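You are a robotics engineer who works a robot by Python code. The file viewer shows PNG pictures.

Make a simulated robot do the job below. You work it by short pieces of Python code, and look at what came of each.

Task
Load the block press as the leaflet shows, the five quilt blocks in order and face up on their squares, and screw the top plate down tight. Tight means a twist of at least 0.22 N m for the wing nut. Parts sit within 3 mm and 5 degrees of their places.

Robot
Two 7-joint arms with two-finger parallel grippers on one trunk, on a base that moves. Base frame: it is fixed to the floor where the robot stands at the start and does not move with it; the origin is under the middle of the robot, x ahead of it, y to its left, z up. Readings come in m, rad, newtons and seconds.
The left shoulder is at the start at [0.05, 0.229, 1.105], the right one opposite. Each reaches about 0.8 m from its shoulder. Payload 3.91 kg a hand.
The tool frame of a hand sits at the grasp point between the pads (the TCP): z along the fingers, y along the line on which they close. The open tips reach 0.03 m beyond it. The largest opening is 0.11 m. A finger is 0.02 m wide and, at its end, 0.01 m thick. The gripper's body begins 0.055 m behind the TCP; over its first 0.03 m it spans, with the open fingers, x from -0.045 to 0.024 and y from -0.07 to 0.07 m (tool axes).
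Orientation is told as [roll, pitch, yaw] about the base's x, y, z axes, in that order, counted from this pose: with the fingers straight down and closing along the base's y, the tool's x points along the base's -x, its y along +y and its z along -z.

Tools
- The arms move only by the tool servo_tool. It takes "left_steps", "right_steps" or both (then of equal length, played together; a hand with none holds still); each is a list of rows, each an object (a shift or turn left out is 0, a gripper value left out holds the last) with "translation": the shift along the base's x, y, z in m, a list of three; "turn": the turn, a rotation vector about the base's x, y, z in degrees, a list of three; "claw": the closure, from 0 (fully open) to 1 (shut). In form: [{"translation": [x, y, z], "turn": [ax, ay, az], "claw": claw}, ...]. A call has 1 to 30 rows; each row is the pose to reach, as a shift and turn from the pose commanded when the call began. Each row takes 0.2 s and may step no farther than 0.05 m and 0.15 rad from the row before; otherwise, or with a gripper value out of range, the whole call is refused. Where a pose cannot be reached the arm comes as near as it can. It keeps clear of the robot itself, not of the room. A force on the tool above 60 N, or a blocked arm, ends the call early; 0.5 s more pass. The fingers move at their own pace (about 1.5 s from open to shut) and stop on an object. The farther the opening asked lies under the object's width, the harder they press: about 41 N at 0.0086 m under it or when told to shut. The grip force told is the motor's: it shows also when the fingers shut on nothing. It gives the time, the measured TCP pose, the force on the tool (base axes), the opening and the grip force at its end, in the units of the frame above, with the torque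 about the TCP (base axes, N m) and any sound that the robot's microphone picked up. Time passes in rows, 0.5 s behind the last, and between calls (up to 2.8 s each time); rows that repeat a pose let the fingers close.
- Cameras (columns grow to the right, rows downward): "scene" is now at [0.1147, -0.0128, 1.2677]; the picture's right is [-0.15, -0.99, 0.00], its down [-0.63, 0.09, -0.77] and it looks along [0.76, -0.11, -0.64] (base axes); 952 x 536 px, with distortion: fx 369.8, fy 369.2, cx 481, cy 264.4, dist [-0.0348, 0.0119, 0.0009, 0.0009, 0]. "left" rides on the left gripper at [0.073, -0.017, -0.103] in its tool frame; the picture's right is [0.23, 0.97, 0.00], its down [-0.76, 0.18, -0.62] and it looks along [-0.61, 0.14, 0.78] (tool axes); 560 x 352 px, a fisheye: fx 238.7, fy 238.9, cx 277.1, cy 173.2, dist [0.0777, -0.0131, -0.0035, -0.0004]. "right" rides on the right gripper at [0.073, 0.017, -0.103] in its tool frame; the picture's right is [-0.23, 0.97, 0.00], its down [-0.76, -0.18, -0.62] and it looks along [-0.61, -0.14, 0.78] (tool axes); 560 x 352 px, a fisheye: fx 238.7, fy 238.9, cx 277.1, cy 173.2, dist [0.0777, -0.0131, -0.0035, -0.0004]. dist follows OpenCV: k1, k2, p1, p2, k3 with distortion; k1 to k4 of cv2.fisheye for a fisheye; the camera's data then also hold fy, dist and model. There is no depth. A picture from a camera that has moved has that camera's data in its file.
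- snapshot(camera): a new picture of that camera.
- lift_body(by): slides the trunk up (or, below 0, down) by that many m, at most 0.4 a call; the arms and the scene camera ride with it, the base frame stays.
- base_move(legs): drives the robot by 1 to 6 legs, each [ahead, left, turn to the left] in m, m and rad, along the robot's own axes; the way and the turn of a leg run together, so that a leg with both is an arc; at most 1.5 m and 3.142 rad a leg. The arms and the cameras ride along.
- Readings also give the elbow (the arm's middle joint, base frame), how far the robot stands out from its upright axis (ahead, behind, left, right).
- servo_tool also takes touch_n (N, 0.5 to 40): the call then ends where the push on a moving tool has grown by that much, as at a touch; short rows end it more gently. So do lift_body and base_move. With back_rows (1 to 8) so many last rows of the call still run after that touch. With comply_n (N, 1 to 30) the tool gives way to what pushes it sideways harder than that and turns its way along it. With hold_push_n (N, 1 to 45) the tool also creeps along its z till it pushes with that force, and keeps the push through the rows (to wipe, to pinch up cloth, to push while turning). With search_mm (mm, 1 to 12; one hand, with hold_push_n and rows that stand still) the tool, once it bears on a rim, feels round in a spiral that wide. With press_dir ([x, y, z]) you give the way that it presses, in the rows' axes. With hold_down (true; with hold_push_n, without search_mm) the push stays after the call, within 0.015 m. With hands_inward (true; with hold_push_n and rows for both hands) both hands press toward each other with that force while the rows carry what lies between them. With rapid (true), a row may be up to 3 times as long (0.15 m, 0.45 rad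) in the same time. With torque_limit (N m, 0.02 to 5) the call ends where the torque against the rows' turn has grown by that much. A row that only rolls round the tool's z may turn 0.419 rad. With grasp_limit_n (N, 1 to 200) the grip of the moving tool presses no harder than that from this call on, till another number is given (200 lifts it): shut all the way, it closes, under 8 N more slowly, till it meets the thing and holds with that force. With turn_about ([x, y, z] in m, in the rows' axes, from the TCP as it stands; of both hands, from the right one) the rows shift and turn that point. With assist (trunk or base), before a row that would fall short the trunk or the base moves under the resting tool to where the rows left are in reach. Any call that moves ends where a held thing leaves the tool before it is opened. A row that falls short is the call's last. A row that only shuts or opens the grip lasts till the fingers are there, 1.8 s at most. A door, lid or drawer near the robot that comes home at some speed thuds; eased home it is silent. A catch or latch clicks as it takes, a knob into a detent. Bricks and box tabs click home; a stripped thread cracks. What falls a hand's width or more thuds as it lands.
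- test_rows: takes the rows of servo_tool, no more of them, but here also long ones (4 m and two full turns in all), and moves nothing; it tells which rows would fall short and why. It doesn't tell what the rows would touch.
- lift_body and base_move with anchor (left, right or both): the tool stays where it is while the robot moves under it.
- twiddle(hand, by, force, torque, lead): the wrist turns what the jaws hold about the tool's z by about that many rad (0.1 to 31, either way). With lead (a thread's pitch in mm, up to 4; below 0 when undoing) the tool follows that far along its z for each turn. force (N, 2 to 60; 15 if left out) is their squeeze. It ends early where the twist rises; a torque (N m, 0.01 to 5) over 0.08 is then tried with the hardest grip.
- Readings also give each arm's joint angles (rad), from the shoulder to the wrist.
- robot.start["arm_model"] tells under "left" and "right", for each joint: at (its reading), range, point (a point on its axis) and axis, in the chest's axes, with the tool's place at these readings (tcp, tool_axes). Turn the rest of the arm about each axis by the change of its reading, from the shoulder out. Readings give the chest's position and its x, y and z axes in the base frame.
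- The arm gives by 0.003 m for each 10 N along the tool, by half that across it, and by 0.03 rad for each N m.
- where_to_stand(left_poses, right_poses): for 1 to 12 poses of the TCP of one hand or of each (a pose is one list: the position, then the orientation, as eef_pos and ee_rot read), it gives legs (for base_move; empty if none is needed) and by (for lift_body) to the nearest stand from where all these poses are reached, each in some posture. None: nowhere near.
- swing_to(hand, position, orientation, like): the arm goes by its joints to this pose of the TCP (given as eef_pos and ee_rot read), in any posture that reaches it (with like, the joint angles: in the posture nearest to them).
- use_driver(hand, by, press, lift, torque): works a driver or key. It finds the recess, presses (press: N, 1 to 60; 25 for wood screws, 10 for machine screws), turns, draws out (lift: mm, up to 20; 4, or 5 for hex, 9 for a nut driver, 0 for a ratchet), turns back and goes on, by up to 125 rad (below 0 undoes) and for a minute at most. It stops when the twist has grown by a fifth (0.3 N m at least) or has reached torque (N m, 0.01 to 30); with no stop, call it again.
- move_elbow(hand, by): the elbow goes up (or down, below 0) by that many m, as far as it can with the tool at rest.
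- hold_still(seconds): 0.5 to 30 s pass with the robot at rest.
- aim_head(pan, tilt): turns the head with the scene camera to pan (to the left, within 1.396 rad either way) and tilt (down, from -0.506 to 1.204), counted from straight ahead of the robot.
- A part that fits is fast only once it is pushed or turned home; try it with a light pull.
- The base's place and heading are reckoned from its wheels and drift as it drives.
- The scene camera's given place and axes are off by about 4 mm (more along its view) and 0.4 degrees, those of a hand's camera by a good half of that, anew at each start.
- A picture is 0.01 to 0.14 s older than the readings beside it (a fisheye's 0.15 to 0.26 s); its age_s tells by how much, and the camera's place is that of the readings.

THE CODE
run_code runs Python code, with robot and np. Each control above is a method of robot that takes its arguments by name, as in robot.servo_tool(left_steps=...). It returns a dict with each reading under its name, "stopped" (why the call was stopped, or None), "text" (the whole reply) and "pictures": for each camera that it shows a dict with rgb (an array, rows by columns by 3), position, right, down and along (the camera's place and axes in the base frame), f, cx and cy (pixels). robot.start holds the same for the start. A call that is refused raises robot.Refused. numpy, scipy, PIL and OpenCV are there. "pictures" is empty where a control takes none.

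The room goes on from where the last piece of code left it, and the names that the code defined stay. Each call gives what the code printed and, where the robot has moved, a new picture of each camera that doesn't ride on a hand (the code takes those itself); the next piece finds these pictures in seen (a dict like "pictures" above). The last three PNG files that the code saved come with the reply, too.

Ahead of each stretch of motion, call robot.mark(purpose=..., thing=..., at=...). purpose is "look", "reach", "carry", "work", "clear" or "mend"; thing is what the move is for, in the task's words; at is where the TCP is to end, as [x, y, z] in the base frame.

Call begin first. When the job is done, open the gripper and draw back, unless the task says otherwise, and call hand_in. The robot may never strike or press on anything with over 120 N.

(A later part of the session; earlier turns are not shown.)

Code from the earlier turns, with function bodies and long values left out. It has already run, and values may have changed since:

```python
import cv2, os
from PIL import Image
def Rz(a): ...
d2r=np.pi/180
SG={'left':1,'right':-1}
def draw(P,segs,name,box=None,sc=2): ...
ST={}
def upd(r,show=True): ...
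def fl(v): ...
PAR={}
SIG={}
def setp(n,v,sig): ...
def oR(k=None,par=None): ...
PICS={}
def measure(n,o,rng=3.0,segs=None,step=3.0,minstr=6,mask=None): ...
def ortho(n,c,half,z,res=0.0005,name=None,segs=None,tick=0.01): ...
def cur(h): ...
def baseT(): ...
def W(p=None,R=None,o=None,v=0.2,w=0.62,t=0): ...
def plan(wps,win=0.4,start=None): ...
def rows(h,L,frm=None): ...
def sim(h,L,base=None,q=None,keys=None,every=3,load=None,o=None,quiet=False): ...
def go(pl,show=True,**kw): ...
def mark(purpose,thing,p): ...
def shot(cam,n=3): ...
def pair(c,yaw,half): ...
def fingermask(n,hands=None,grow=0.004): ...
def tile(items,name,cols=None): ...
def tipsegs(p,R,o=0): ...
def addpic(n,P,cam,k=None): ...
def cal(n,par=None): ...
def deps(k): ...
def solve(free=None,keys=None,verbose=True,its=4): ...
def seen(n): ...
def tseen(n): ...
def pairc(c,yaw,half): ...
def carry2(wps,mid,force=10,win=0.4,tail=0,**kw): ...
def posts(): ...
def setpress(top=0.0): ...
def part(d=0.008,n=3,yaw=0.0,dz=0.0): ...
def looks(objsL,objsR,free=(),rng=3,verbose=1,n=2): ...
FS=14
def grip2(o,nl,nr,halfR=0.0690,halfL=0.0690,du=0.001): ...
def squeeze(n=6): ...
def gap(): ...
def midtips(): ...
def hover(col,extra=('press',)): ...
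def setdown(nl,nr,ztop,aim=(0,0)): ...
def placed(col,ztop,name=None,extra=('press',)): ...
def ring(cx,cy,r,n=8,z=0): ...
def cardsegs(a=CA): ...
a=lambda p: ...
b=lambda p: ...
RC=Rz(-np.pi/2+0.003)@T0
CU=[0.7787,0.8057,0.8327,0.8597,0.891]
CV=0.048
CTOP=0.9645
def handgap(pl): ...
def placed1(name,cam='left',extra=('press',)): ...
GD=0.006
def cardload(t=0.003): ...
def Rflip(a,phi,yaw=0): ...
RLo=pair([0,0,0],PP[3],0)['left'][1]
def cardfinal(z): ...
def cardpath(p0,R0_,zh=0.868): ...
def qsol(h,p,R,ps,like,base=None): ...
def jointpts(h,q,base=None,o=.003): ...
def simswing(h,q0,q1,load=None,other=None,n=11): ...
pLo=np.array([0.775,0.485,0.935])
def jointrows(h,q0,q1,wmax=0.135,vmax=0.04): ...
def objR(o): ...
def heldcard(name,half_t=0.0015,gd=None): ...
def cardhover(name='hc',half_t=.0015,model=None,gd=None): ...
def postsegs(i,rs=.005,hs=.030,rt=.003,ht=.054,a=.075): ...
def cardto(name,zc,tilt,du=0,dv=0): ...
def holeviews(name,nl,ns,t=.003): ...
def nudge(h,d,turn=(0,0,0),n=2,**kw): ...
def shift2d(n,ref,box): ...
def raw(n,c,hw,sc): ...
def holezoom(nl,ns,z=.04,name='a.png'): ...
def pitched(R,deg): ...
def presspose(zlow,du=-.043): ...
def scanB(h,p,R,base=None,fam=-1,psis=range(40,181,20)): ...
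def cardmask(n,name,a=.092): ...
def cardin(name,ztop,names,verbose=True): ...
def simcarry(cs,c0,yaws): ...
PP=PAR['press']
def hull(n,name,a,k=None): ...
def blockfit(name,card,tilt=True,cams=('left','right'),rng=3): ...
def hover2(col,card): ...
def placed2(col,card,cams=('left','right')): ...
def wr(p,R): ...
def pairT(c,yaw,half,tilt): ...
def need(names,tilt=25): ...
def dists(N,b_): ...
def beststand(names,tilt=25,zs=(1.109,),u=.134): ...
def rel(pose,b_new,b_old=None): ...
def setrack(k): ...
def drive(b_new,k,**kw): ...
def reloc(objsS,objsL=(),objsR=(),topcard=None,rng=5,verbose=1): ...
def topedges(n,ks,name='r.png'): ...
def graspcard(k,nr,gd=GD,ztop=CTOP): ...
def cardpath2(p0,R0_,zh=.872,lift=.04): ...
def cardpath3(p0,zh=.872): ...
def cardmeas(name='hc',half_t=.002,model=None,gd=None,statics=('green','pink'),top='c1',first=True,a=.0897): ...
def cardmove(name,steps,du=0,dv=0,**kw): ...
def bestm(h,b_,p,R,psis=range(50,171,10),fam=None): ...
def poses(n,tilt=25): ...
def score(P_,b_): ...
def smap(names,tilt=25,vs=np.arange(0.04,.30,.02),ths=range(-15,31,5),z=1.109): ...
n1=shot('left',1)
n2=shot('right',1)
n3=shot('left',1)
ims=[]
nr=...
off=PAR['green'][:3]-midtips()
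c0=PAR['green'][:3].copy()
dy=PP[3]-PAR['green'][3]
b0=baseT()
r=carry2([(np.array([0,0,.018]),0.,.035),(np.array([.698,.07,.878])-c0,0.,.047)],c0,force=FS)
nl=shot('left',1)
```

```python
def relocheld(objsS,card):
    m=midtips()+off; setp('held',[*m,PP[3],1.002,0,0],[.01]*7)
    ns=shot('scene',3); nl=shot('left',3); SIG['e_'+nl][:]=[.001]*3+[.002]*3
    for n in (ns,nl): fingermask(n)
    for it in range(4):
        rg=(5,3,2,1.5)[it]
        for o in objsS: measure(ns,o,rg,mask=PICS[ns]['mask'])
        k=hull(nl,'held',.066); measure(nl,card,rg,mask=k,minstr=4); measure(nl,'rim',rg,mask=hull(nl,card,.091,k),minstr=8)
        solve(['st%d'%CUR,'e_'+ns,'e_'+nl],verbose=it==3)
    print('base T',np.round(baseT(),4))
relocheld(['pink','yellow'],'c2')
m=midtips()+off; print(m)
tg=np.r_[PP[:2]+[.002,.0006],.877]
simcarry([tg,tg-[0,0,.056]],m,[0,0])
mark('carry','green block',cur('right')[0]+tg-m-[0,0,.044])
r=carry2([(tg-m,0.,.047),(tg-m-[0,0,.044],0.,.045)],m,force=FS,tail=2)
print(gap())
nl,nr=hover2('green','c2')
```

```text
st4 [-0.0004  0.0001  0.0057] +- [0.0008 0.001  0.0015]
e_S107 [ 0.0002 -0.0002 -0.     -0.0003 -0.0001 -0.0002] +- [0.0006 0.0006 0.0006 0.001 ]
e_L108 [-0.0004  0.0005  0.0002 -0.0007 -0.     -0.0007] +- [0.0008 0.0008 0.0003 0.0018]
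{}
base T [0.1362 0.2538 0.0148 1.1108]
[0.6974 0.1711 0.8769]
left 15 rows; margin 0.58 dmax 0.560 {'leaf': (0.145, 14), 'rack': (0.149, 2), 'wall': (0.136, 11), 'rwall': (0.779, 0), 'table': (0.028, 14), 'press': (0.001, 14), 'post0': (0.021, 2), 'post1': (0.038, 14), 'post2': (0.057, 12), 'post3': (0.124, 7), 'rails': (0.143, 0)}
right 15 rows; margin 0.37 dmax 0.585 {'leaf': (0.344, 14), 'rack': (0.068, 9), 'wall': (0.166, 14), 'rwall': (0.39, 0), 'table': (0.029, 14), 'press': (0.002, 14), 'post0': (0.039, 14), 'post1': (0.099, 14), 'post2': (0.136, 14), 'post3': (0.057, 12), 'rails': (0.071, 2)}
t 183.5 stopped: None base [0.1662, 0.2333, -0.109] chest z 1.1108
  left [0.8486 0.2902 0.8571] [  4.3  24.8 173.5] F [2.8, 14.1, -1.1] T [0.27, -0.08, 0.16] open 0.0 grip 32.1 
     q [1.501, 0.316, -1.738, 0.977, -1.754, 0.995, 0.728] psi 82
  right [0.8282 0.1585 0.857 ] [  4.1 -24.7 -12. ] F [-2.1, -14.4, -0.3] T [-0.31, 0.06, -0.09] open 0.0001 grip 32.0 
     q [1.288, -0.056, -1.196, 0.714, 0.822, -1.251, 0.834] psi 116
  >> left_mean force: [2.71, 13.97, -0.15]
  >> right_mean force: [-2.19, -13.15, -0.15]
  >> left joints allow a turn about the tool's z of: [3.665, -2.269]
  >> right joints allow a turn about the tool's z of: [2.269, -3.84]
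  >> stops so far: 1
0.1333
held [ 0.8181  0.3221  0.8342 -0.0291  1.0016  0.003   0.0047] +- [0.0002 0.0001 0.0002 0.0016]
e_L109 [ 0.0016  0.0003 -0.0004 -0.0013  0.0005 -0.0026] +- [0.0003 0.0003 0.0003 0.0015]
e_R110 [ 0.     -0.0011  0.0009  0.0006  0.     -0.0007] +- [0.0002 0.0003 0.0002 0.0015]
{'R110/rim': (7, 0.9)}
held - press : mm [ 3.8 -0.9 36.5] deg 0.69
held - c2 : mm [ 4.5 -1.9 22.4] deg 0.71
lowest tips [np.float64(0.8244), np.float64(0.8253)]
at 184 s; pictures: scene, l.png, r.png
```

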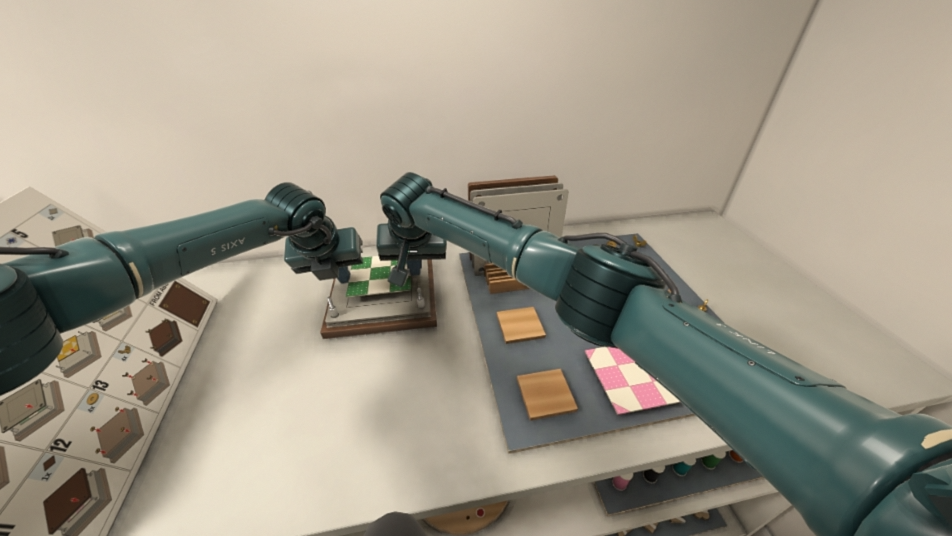

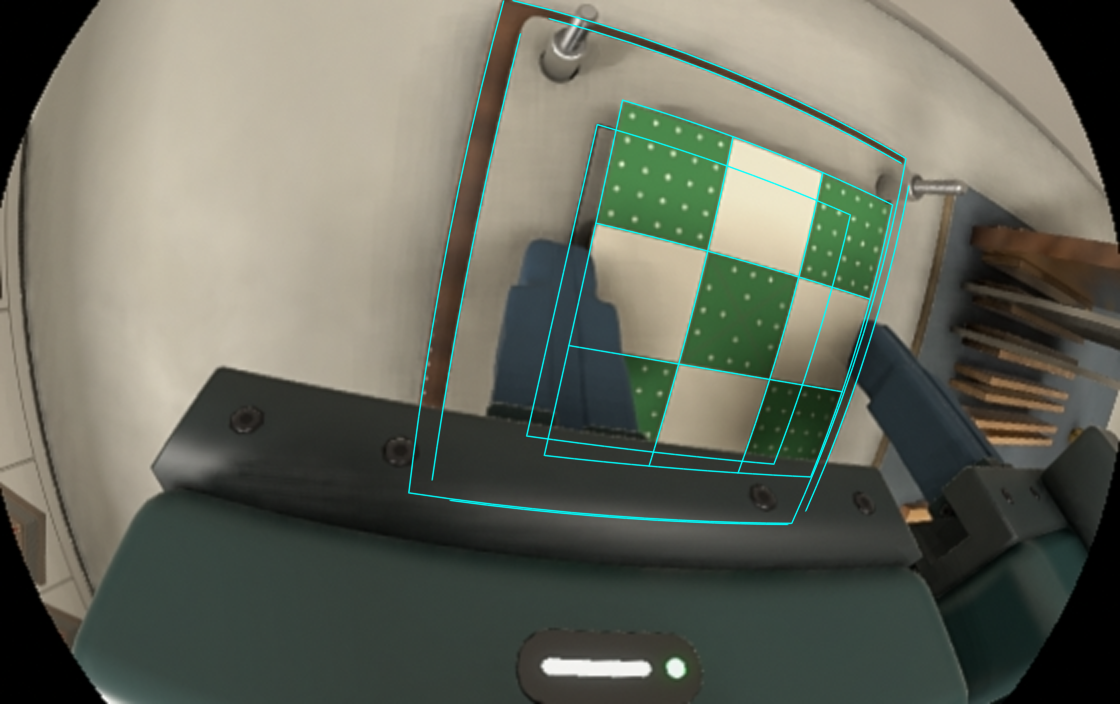

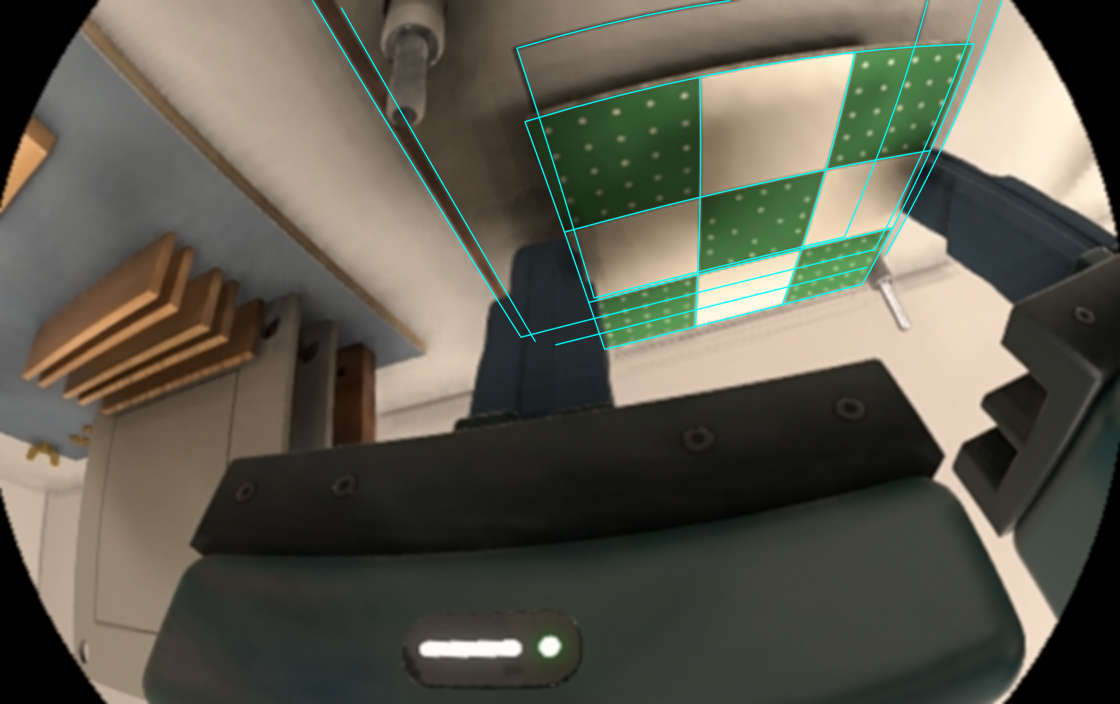

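```python
mark('carry','green block',cur('right')[0]+[0,0,-.011])
setdown(nl,nr,PAR['c2'][2]+.0005,aim=(.0016,.0011))
mark('clear','green block',cur('right')[0]+[0,-.008,.0015])
def part2(d=.013,yaw=0.,dz=.0015):
    e=oR().T@Rz(yaw)@[0,1,0]; fr=(1/3,2/3,1,1)
    return upd(robot.servo_tool(left_steps=[{'translation':fl(e*d*f+[0,0,dz*f])} for f in fr],right_steps=[{'translation':fl(-e*d*f+[0,0,dz*f])} for f in fr]),False)
part2(yaw=PP[3]); print(gap())
nl,nr=placed2('green','c2')
```

```text
shift [-0.0022  0.002  -0.0113]
t 185.6 stopped: None base [0.1662, 0.2333, -0.109] chest z 1.1108
  left [0.8474 0.2915 0.8456] [  4.1  25.  172.7] F [2.5, 15.0, 0.6] T [0.27, -0.08, 0.13] open 0.0 grip 31.2 
     q [1.484, 0.319, -1.744, 0.976, -1.763, 0.974, 0.717] psi 82
  right [0.8245 0.1592 0.8456] [  4.2 -24.9 -12.6] F [-2.5, -13.9, -0.7] T [-0.31, 0.07, -0.11] open 0.0001 grip 31.4 
     q [1.265, -0.054, -1.203, 0.724, 0.803, -1.237, 0.86] psi 116
  >> left joints allow a turn about the tool's z of: [3.665, -2.269]
  >> right joints allow a turn about the tool's z of: [2.269, -3.84]
  >> stops so far: 1
0.1402
green_in [ 0.8143  0.3222  0.8186 -0.0498  1.0018] +- [0.0002 0.0002 0.0002 0.0018]
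e_L111 [ 0.0005  0.0007  0.0009 -0.0027 -0.0012 -0.0008] +- [0.0004 0.0004 0.0005 0.0016]
e_R112 [ 0.0023  0.0008 -0.0002  0.0021 -0.0013 -0.0019] +- [0.0003 0.0003 0.0003 0.0015]
{'R112/green_in': (50, 0.73)}
green_in - press : mm [ 0.  -0.7 20.9] deg -0.50
green_in - c2 : mm [ 0.7 -1.7  6.8] deg -0.48
at 186 s; pictures: scene, l.png, r.png
```

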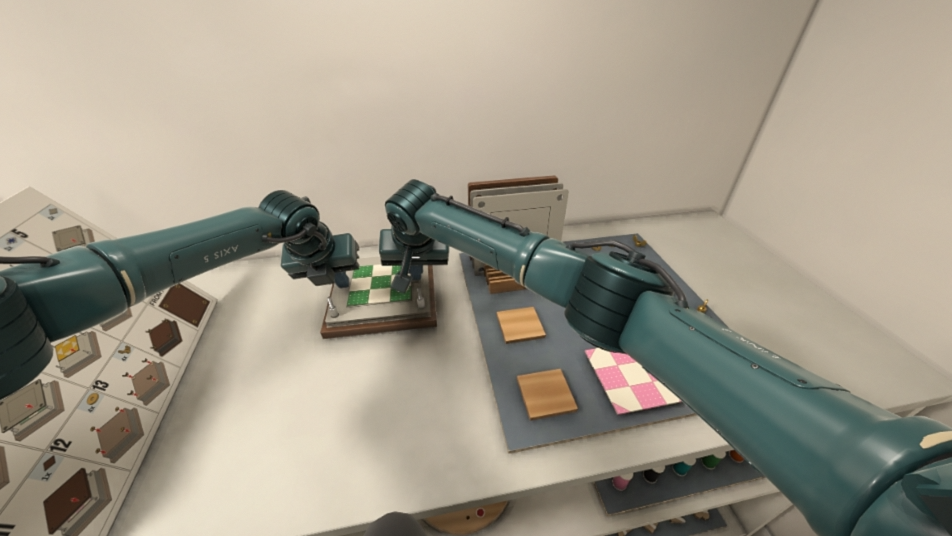

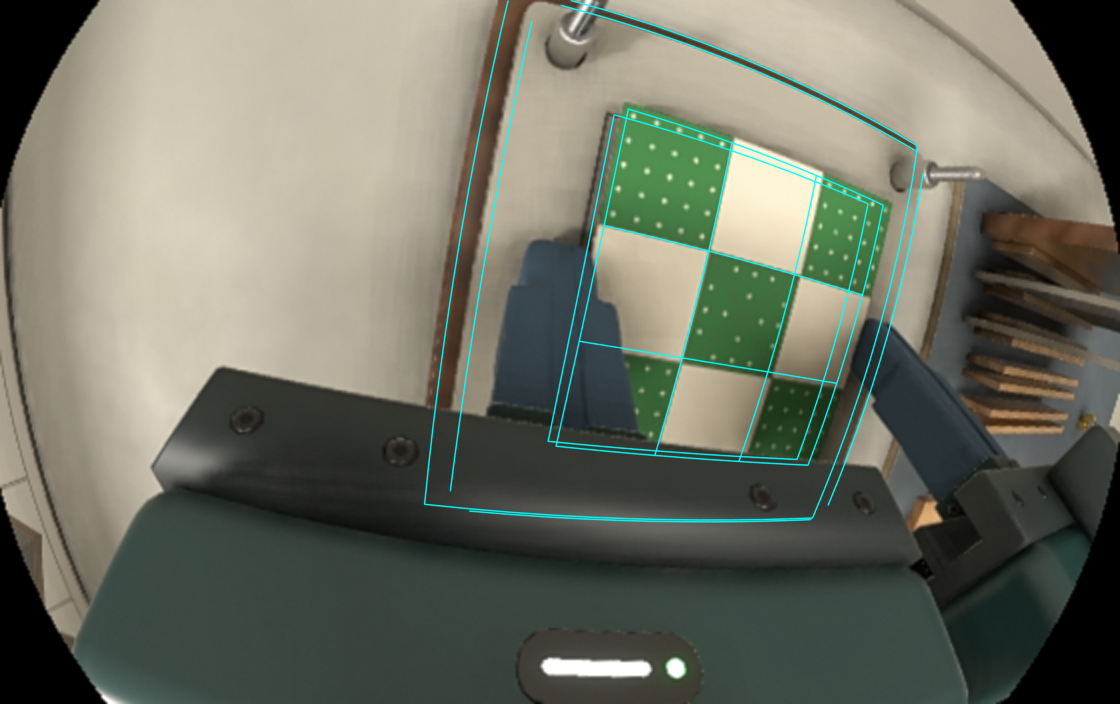

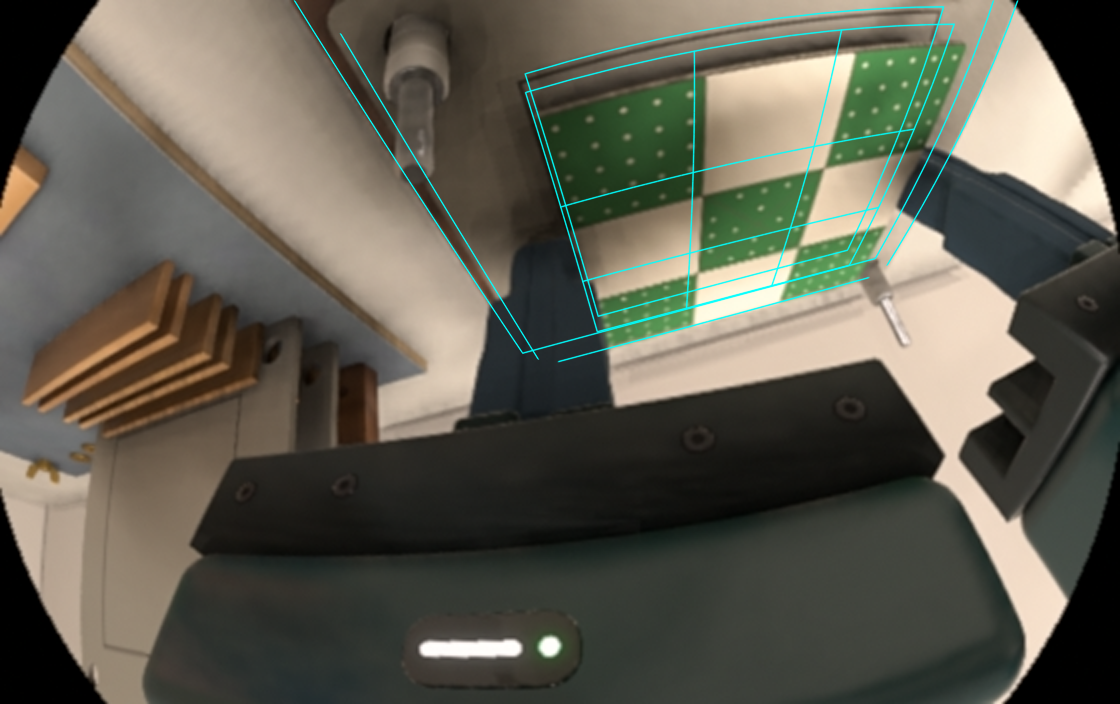

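```python
n_=shot('right',1); print(np.abs(PICS[n_]['rgb']-PICS[nr]['rgb']).mean())
if np.abs(cv2.GaussianBlur(PICS[n_]['rgb'],(0,0),2)-cv2.GaussianBlur(PICS[nr]['rgb'],(0,0),2)).max()<15:
    upd(robot.hold_still(seconds=0.5),False); print('waited')
print(gap())
nl,nr=placed2('green','c2')
```

```text
1.7132993
waited
0.1401
green_in [ 0.8144  0.3231  0.8142 -0.0463  1.0018] +- [0.0002 0.0001 0.0002 0.0017]
e_L114 [ 0.0005 -0.0005  0.0003 -0.0016  0.0003  0.0001] +- [0.0004 0.0002 0.0003 0.0015]
e_R115 [-0.0003 -0.0002  0.0006  0.0012  0.0007 -0.0008] +- [0.0003 0.0003 0.0003 0.0014]
{'R115/c2': (13, 0.99)}
green_in - press : mm [ 0.1  0.2 16.5] deg -0.30
green_in - c2 : mm [ 0.8 -0.8  2.4] deg -0.28
at 187 s; pictures: scene, l.png, r.png
```

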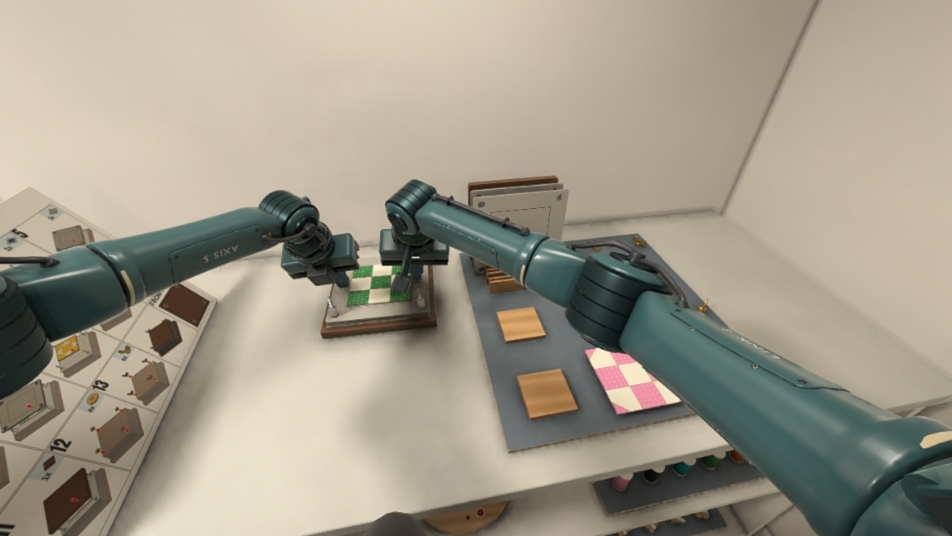

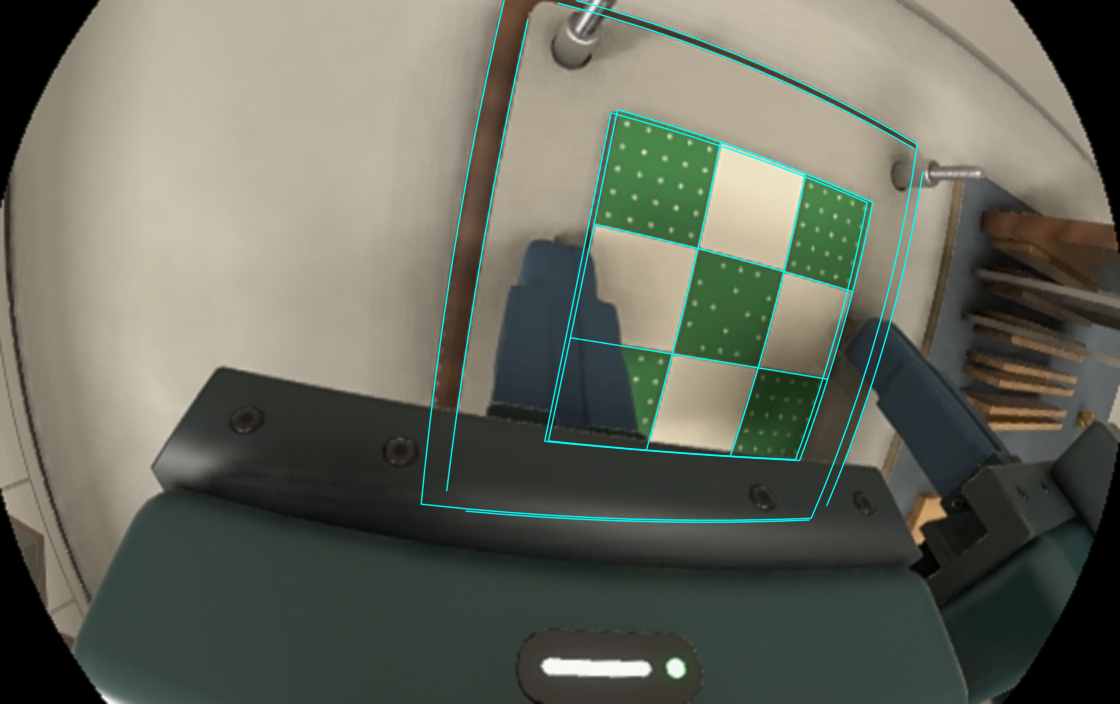

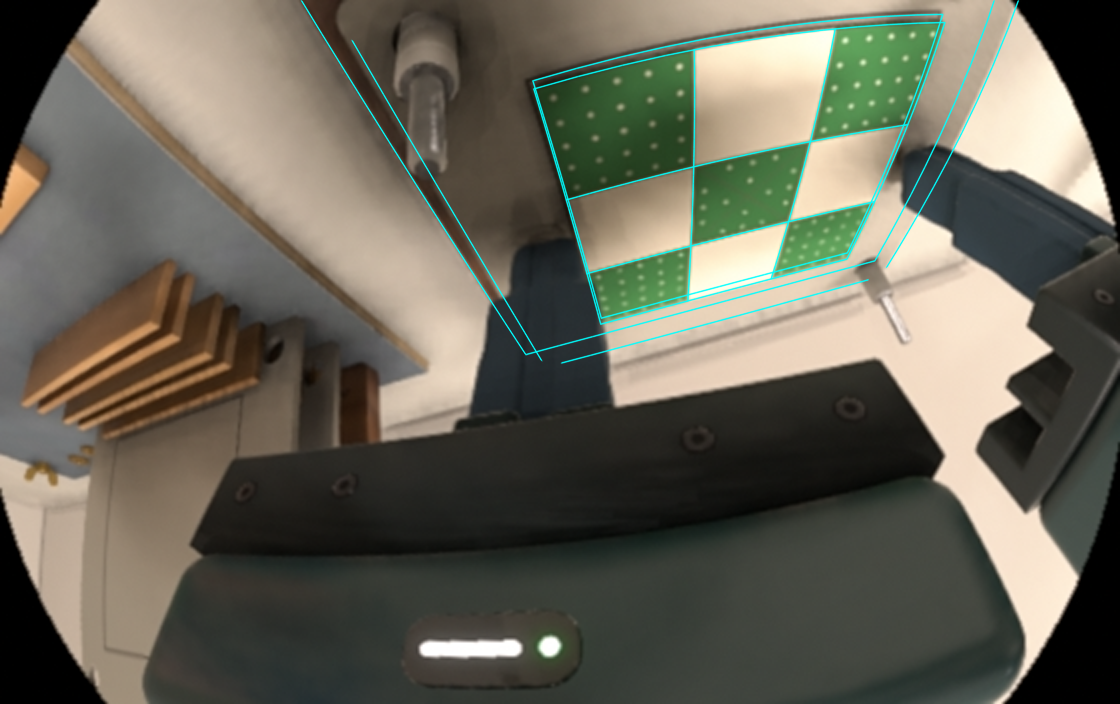

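```python
_poses=poses
def poses(n,tilt=25):
    if n=='obs': return [('left',pLo,RLo)]
    return _poses(n,tilt)
for c in ('c3','c4','c5'): smap([c,'put'],vs=np.arange(.08,.31,.02),ths=range(14,45,3))
smap(['obs'],vs=np.arange(.08,.31,.02),ths=range(14,45,3))
```

```text
['c3', 'put'] 25 1.109
     v  0.08  0.10  0.12  0.14  0.16  0.18  0.20  0.22  0.24  0.26  0.28  0.30
th  14     .     .     .     .     .     .  0.01  0.03  0.04  0.04  0.04  0.03
th  17     .     .  0.00  0.04  0.08  0.11  0.13  0.14  0.15  0.15  0.14  0.13
th  20  0.02  0.07  0.12  0.16  0.19  0.22  0.24  0.25  0.25  0.25  0.24  0.23
th  23  0.14  0.19  0.23  0.27  0.30  0.32  0.34  0.35  0.35  0.35  0.34  0.32
th  26  0.25  0.30  0.34  0.37  0.37  0.37  0.37  0.37  0.37  0.37  0.37  0.37
th  29  0.36  0.37  0.37  0.37  0.38  0.38  0.38  0.38  0.38  0.38  0.38  0.37
th  32  0.37  0.38  0.38  0.38  0.38  0.38  0.38  0.38  0.38  0.38  0.40  0.43
th  35  0.38  0.38  0.38  0.39  0.39  0.39  0.39  0.42  0.41  0.43  0.47  0.50
th  38  0.38  0.39  0.39  0.39  0.40  0.43  0.44  0.47  0.49  0.51  0.52  0.54
th  41  0.39  0.39  0.40  0.42  0.45  0.47  0.49  0.51  0.52  0.54  0.54  0.50
th  44  0.40  0.42  0.45  0.47  0.49  0.51  0.52  0.53  0.54  0.55  0.50  0.47
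['c4', 'put'] 25 1.109
     v  0.08  0.10  0.12  0.14  0.16  0.18  0.20  0.22  0.24  0.26  0.28  0.30
th  14     .     .     .     .     .     .     .     .     .     .     .     .
th  17     .     .     .     .     .     .     .     .     .     .     .     .
th  20     .     .     .     .     .     .     .     .     .     .     .     .
th  23     .     .     .  0.01  0.04  0.06  0.07  0.08  0.09  0.08  0.07  0.06
th  26     .  0.04  0.08  0.11  0.14  0.16  0.18  0.18  0.18  0.18  0.16  0.15
th  29  0.10  0.15  0.18  0.22  0.24  0.26  0.27  0.28  0.28  0.27  0.25  0.23
th  32  0.21  0.25  0.29  0.32  0.34  0.36  0.36  0.37  0.36  0.35  0.33  0.30
th  35  0.31  0.35  0.37  0.37  0.37  0.37  0.37  0.37  0.37  0.37  0.37  0.37
th  38  0.37  0.37  0.37  0.37  0.38  0.38  0.38  0.39  0.42  0.38  0.41  0.44
th  41  0.37  0.38  0.38  0.38  0.39  0.43  0.41  0.46  0.51  0.53  0.53  0.49
th  44  0.38  0.38  0.41  0.40  0.45  0.50  0.52  0.53  0.55  0.55  0.50  0.47
['c5', 'put'] 25 1.109
     v  0.08  0.10  0.12  0.14  0.16  0.18  0.20  0.22  0.24  0.26  0.28  0.30
th  14     .     .     .     .     .     .     .     .     .     .     .     .
th  17     .     .     .     .     .     .     .     .     .     .     .     .
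th  20     .     .     .     .     .     .     .     .     .     .     .     .
th  23     .     .     .     .     .     .     .     .     .     .     .     .
th  26     .     .     .     .     .     .     .     .     .     .     .     .
th  29     .     .     .     .     .     .     .     .     .     .     .     .
th  32     .     .     .  0.01  0.03  0.05  0.06  0.06  0.05  0.04  0.02     .
th  35  0.01  0.05  0.08  0.10  0.12  0.14  0.14  0.14  0.13  0.12  0.10  0.07
th  38  0.10  0.14  0.17  0.19  0.21  0.22  0.22  0.22  0.21  0.19  0.16  0.13
th  41  0.20  0.23  0.26  0.28  0.29  0.30  0.30  0.29  0.27  0.25  0.22  0.19
th  44  0.28  0.31  0.34  0.35  0.36  0.37  0.36  0.35  0.33  0.31  0.28  0.24
['obs'] 25 1.109
     v  0.08  0.10  0.12  0.14  0.16  0.18  0.20  0.22  0.24  0.26  0.28  0.30
th  14  0.07  0.13  0.19  0.23  0.27  0.31  0.34  0.36  0.37  0.38  0.38  0.37
th  17     .  0.01  0.06  0.11  0.15  0.19  0.21  0.23  0.25  0.25  0.25  0.25
th  20     .     .     .     .  0.03  0.06  0.09  0.11  0.12  0.13  0.13  0.13
th  23     .     .     .     .     .     .     .     .  0.00  0.01  0.01  0.01
th  26     .     .     .     .     .     .     .     .     .     .     .     .
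th  29     .     .     .     .     .     .     .     .     .     .     .     .
th  32     .     .     .     .     .     .     .     .     .     .     .     .
th  35     .     .     .     .     .     .     .     .     .     .     .     .
th  38     .     .     .     .     .     .     .     .     .     .     .     .
th  41     .     .     .     .     .     .     .     .     .     .     .     .
th  44     .     .     .     .     .     .     .     .     .     .     .     .
at 187 s; pictures: none, as the robot has not moved
```

```python
def tocard(k,BN,stand,obs,o=.016,ztop=CTOP,run=True):
    setrack(k); preC=(np.array([CU[k],CV,ztop+GD+.036]),RC); gr=rel(preC,BN); gl=rel(obs,BN); print(gr[0],gl[0])
    pR,RR=cur('right'); pL,RL_=cur('left'); ya=np.degrees(baseT()[2]-BN[2])
    m1=np.array([.765,.225,.97]); m2=np.r_[(.5*m1+.5*gr[0])[:2]+[-.005,.02],1.02]
    pl=plan({'right':[W(pR+[-.004,-.003,.025],v=.1),W(m1,Rflip(25,-25),o=o,w=.7),W(m2,Rflip(16,-60+ya/2),w=.7),W(*gr,w=.7)],
             'left':[W(pL+[-.004,.003,.025],v=.1),W(np.r_[(.5*pL+.5*gl[0])[:2],.925]),W(*gl),W()]})
    sim('right',pl['right'],quiet=True); sim('left',pl['left'],quiet=True); print(min(handgap(pl)))
    tx=robot.test_rows(**{h+'_steps':rows(h,pl[h]) for h in pl})['text']; print(tx)
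    if run and 'every row' in tx:
        mark('reach','card' if k<4 else 'top plate',preC[0]); r=go(pl,show=False)
        if not r['stopped']: drive(BN,stand)
        return True
setpress(.017)
tocard(2,(.134,.235,17.5*d2r,1.109),5,(pLo,RLo),run=False)
```

```text
[ 0.7518 -0.1255  1.0065] [0.8218 0.3097 0.935 ]
right 17 rows; margin 0.10 dmax 0.589 {'leaf': (0.35, 0), 'rack': (0.047, 7), 'wall': (0.169, 0), 'rwall': (0.407, 14), 'table': (0.037, 0), 'press': (0.008, 0), 'post0': (0.041, 0), 'post1': (0.105, 0), 'post2': (0.14, 1), 'post3': (0.061, 0), 'rails': (0.118, 0)}
left 17 rows; margin 0.51 dmax 0.584 {'leaf': (0.13, 0), 'rack': (0.138, 11), 'wall': (0.116, 16), 'rwall': (0.856, 11), 'table': (0.036, 0), 'press': (0.006, 0), 'post0': (0.105, 11), 'post1': (0.041, 0), 'post2': (0.061, 0), 'post3': (0.086, 11), 'rails': (0.206, 16)}
0.031
every row is in reach
at 187 s; pictures: scene
```

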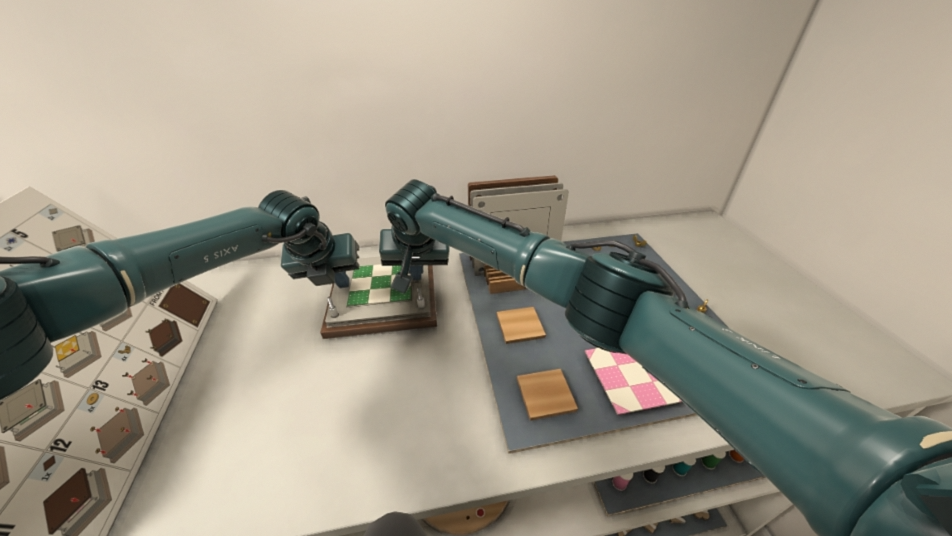

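```python
def tocard(k,BN,stand,obs,o=.016,ztop=CTOP,run=True,ur=.770):
    setrack(k); gr=(np.array([ur,CV,ztop+GD+.036]),RC)
    pR,RR=cur('right'); pL,RL_=cur('left')
    pl=plan({'right':[W(pR+[-.004,-.003,.025],v=.1),W([.768,.22,.965],Rflip(25,-22),o=o,w=.7),W([.755,.15,1.008],Rflip(16,-52),w=.7),W(*gr,w=.7)],
             'left':[W(pL+[-.004,.003,.025],v=.1),W(np.r_[(.5*pL+.5*obs[0])[:2],.925],pair([0,0,0],0,0)['left'][1]),W(*obs),W()]})
    sim('right',pl['right'],quiet=True); sim('left',pl['left'],quiet=True); print(min(handgap(pl)))
    tx=robot.test_rows(**{h+'_steps':rows(h,pl[h]) for h in pl})['text']; print(tx)
    if run and 'every row' in tx:
        mark('reach','card' if k<4 else 'top plate',[CU[k],CV,ztop+GD]); r=go(pl,show=False)
        if not r['stopped']: drive(BN,stand,anchor='both')
        return True
if tocard(2,(.134,.225,17.5*d2r,1.109),5,(pLo,RLo)):
    ns,nl,nr=reloc(['pink','green_in'],['green_in','rim','pink'],['pink'],'c2'); REF={'left':nl,'scene':ns}
    print('right',cur('right')[0],tseen(nr)[0])
```

```text
right 15 rows; margin 0.10 dmax 0.587 {'leaf': (0.35, 0), 'rack': (0.044, 14), 'wall': (0.163, 14), 'rwall': (0.495, 13), 'table': (0.037, 0), 'press': (0.008, 0), 'post0': (0.041, 0), 'post1': (0.105, 0), 'post2': (0.14, 1), 'post3': (0.061, 0), 'rails': (0.118, 0)}
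left 15 rows; margin 0.75 dmax 0.554 {'leaf': (0.082, 14), 'rack': (0.212, 0), 'wall': (0.139, 0), 'rwall': (0.935, 0), 'table': (0.036, 0), 'press': (0.006, 0), 'post0': (0.107, 0), 'post1': (0.041, 0), 'post2': (0.061, 0), 'post3': (0.145, 0), 'rails': (0.252, 0)}
0.037
every row is in reach
leg [-0.0079 -0.0251  0.2935]
t 193.5 stopped: None base [0.157, 0.2143, 0.192] chest z 1.1073
  left [0.8246 0.3899 0.9341] [  5.7  24.9 173.4] F [0.5, 0.5, 0.4] T [0.0, -0.03, -0.02] open 0.0 grip 31.8 
     q [1.58, 0.112, -1.604, 0.702, -1.564, 1.112, 0.267] psi 88
  right [ 0.7689 -0.0437  1.0065] [ -0.1   0.2 -96.7] F [0.9, -0.1, 0.1] T [-0.02, 0.03, 0.02] open 0.0159 grip 0.0 
     q [1.368, 0.749, -0.871, 1.187, 1.196, -2.018, 2.18] psi 122
  >> stops so far: 1
base T [0.1313 0.2261 0.3127 1.1073]
st5 [-0.0001 -0.0003  0.0022] +- [0.0006 0.0009 0.0012]
e_S116 [ 0.0001 -0.     -0.      0.0005 -0.0005 -0.0001] +- [0.0006 0.0006 0.0005 0.001 ]
e_L117 [-0.0006  0.0002  0.0008  0.0008  0.0001 -0.0017] +- [0.0007 0.0007 0.0004 0.001 ]
e_R118 [ 0.0005 -0.0001  0.0004 -0.0006  0.0005  0.0008] +- [0.0008 0.0008 0.0008 0.0017]
{}
base T [0.1315 0.2257 0.3092 1.1073]
right [0.7692 0.0461 1.0065] [0.7689 0.0452 1.0045]
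at 193 s; pictures: scene, a.png, l.png, r.png
```

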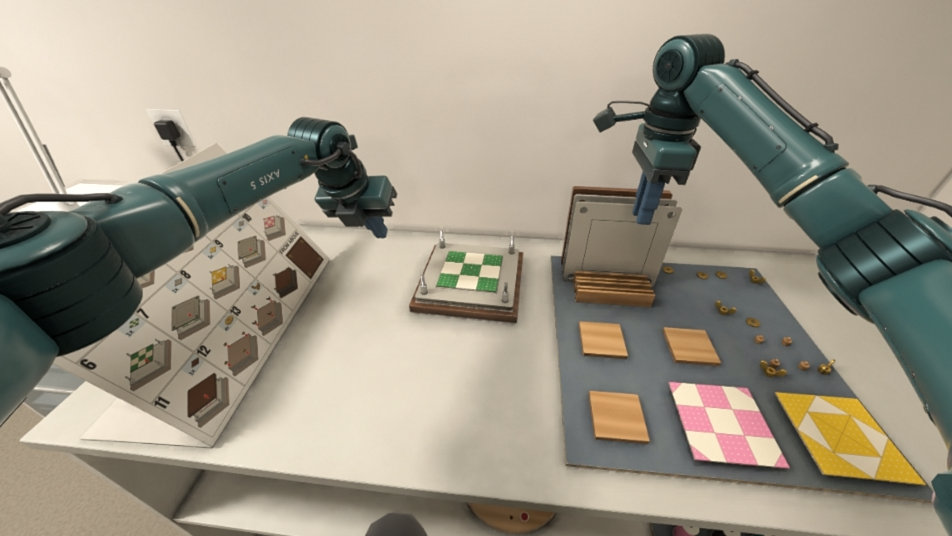

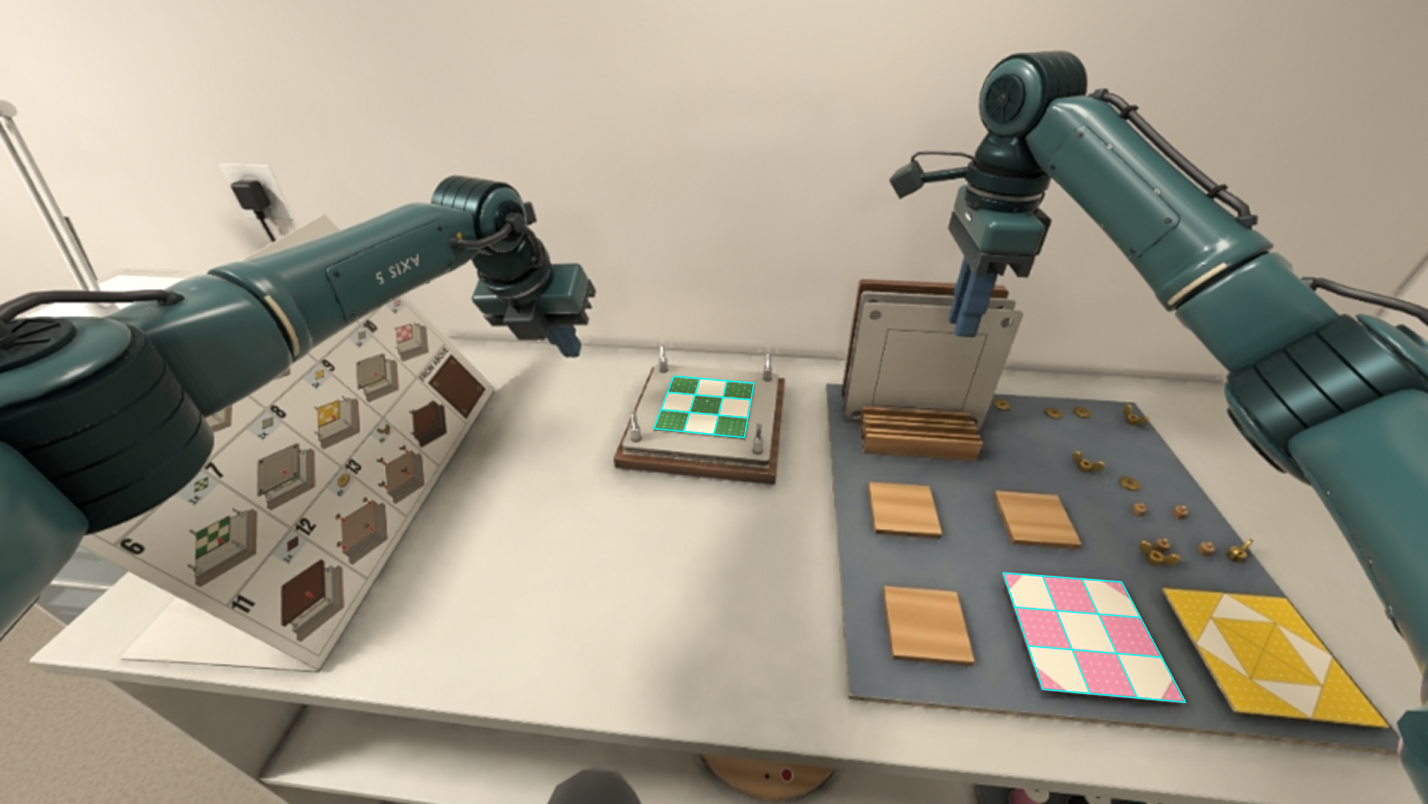

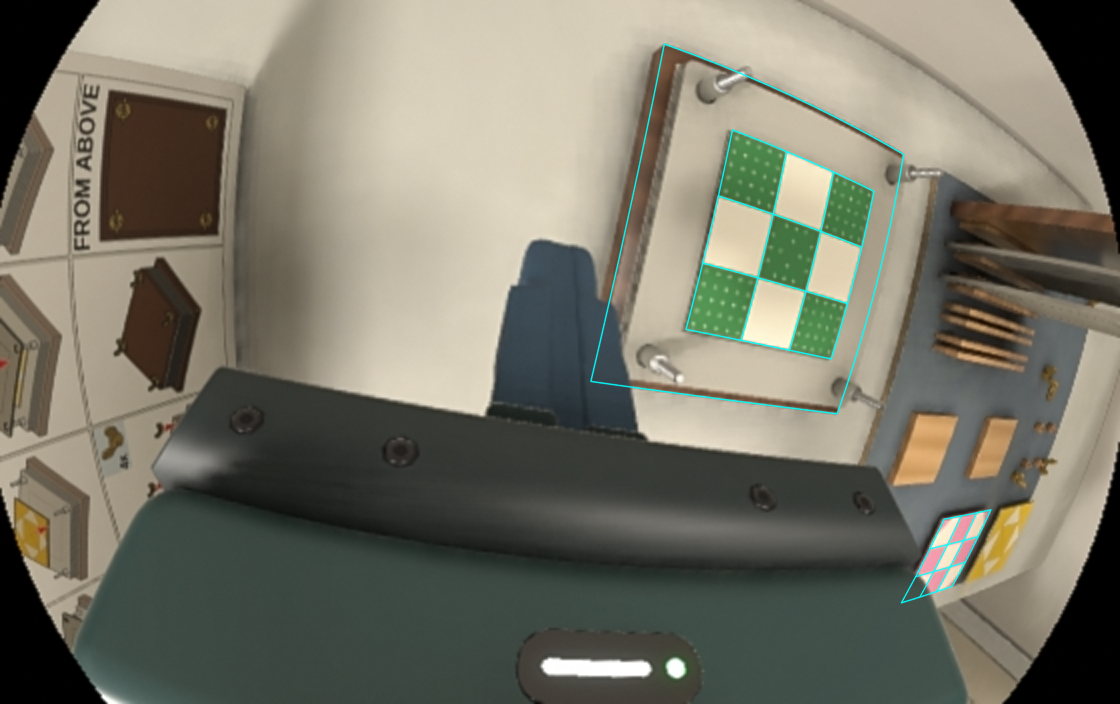

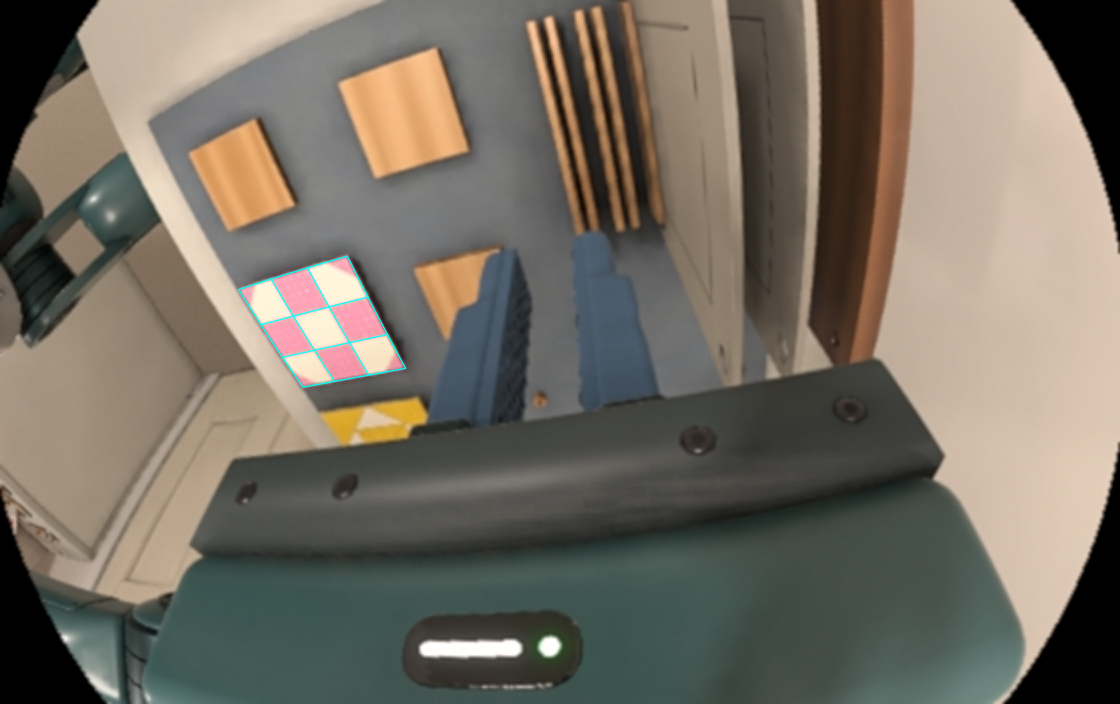

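```python
def graspcard(k,nr,gd=GD,ztop=CTOP,lim=None):
    D=tseen(nr)[0]-cur('right')[0]; g=np.array([CU[k],CV,ztop+gd])-D*[1,1,.3]
    mark('reach','card' if k<4 else 'top plate',g)
    pl=plan({'right':[W(g+[0,0,.037],RC,v=.12),W(t=.1),W(g,RC,v=.06)]},win=.3); sim('right',pl['right'],quiet=True); L=pl['right']
    r=go({'right':L},show=False); return r
topedges(nr,(2,3),'b.png')
r=graspcard(2,nr); print(cur('right')[0],ST['right_wrist_force'])
if not r['stopped'] and abs(ST['right_wrist_force'][2])<3:
    upd(robot.servo_tool(right_steps=[{'claw':1.0}]))
nr=shot('right',1); topedges(nr,(2,3))
```

```text
right 8 rows; margin 0.08 dmax 0.590 {'leaf': (0.572, 7), 'rack': (-0.022, 7), 'wall': (0.1, 4), 'rwall': (0.431, 0), 'table': (0.155, 7), 'press': (0.207, 7), 'post0': (0.222, 7), 'post1': (0.349, 7), 'post2': (0.331, 7), 'post3': (0.205, 7), 'rails': (0.122, 7)}
[0.835  0.0484 0.9709] [0.0, -0.9, -0.5]
t 196.0 stopped: None base [0.157, 0.2143, 0.192] chest z 1.1144
  left [0.8243 0.39   0.9342] [  5.7  24.9 173.4] F [0.3, -0.6, -0.4] T [0.02, -0.01, 0.01] open 0.0 grip 32.0 
     q [1.569, 0.112, -1.607, 0.703, -1.567, 1.101, 0.267] psi 88
  right [ 0.8341 -0.0491  0.9708] [ -0.2   0.2 -96.7] F [-1.0, -0.3, 0.4] T [0.01, 0.16, 0.0] open 0.0037 grip 40.6 
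     q [1.47, 0.559, -1.009, 0.686, 1.117, -1.817, 1.927] psi 119
  >> left_mean force: [0.1, 0.02, -0.27]
  >> right_mean force: [-0.74, 0.17, 0.24]
  >> right joints allow a turn about the tool's z of: [1.047, -4.887]
  >> stops so far: 1
at 196 s; pictures: scene, b.png, r.png
```

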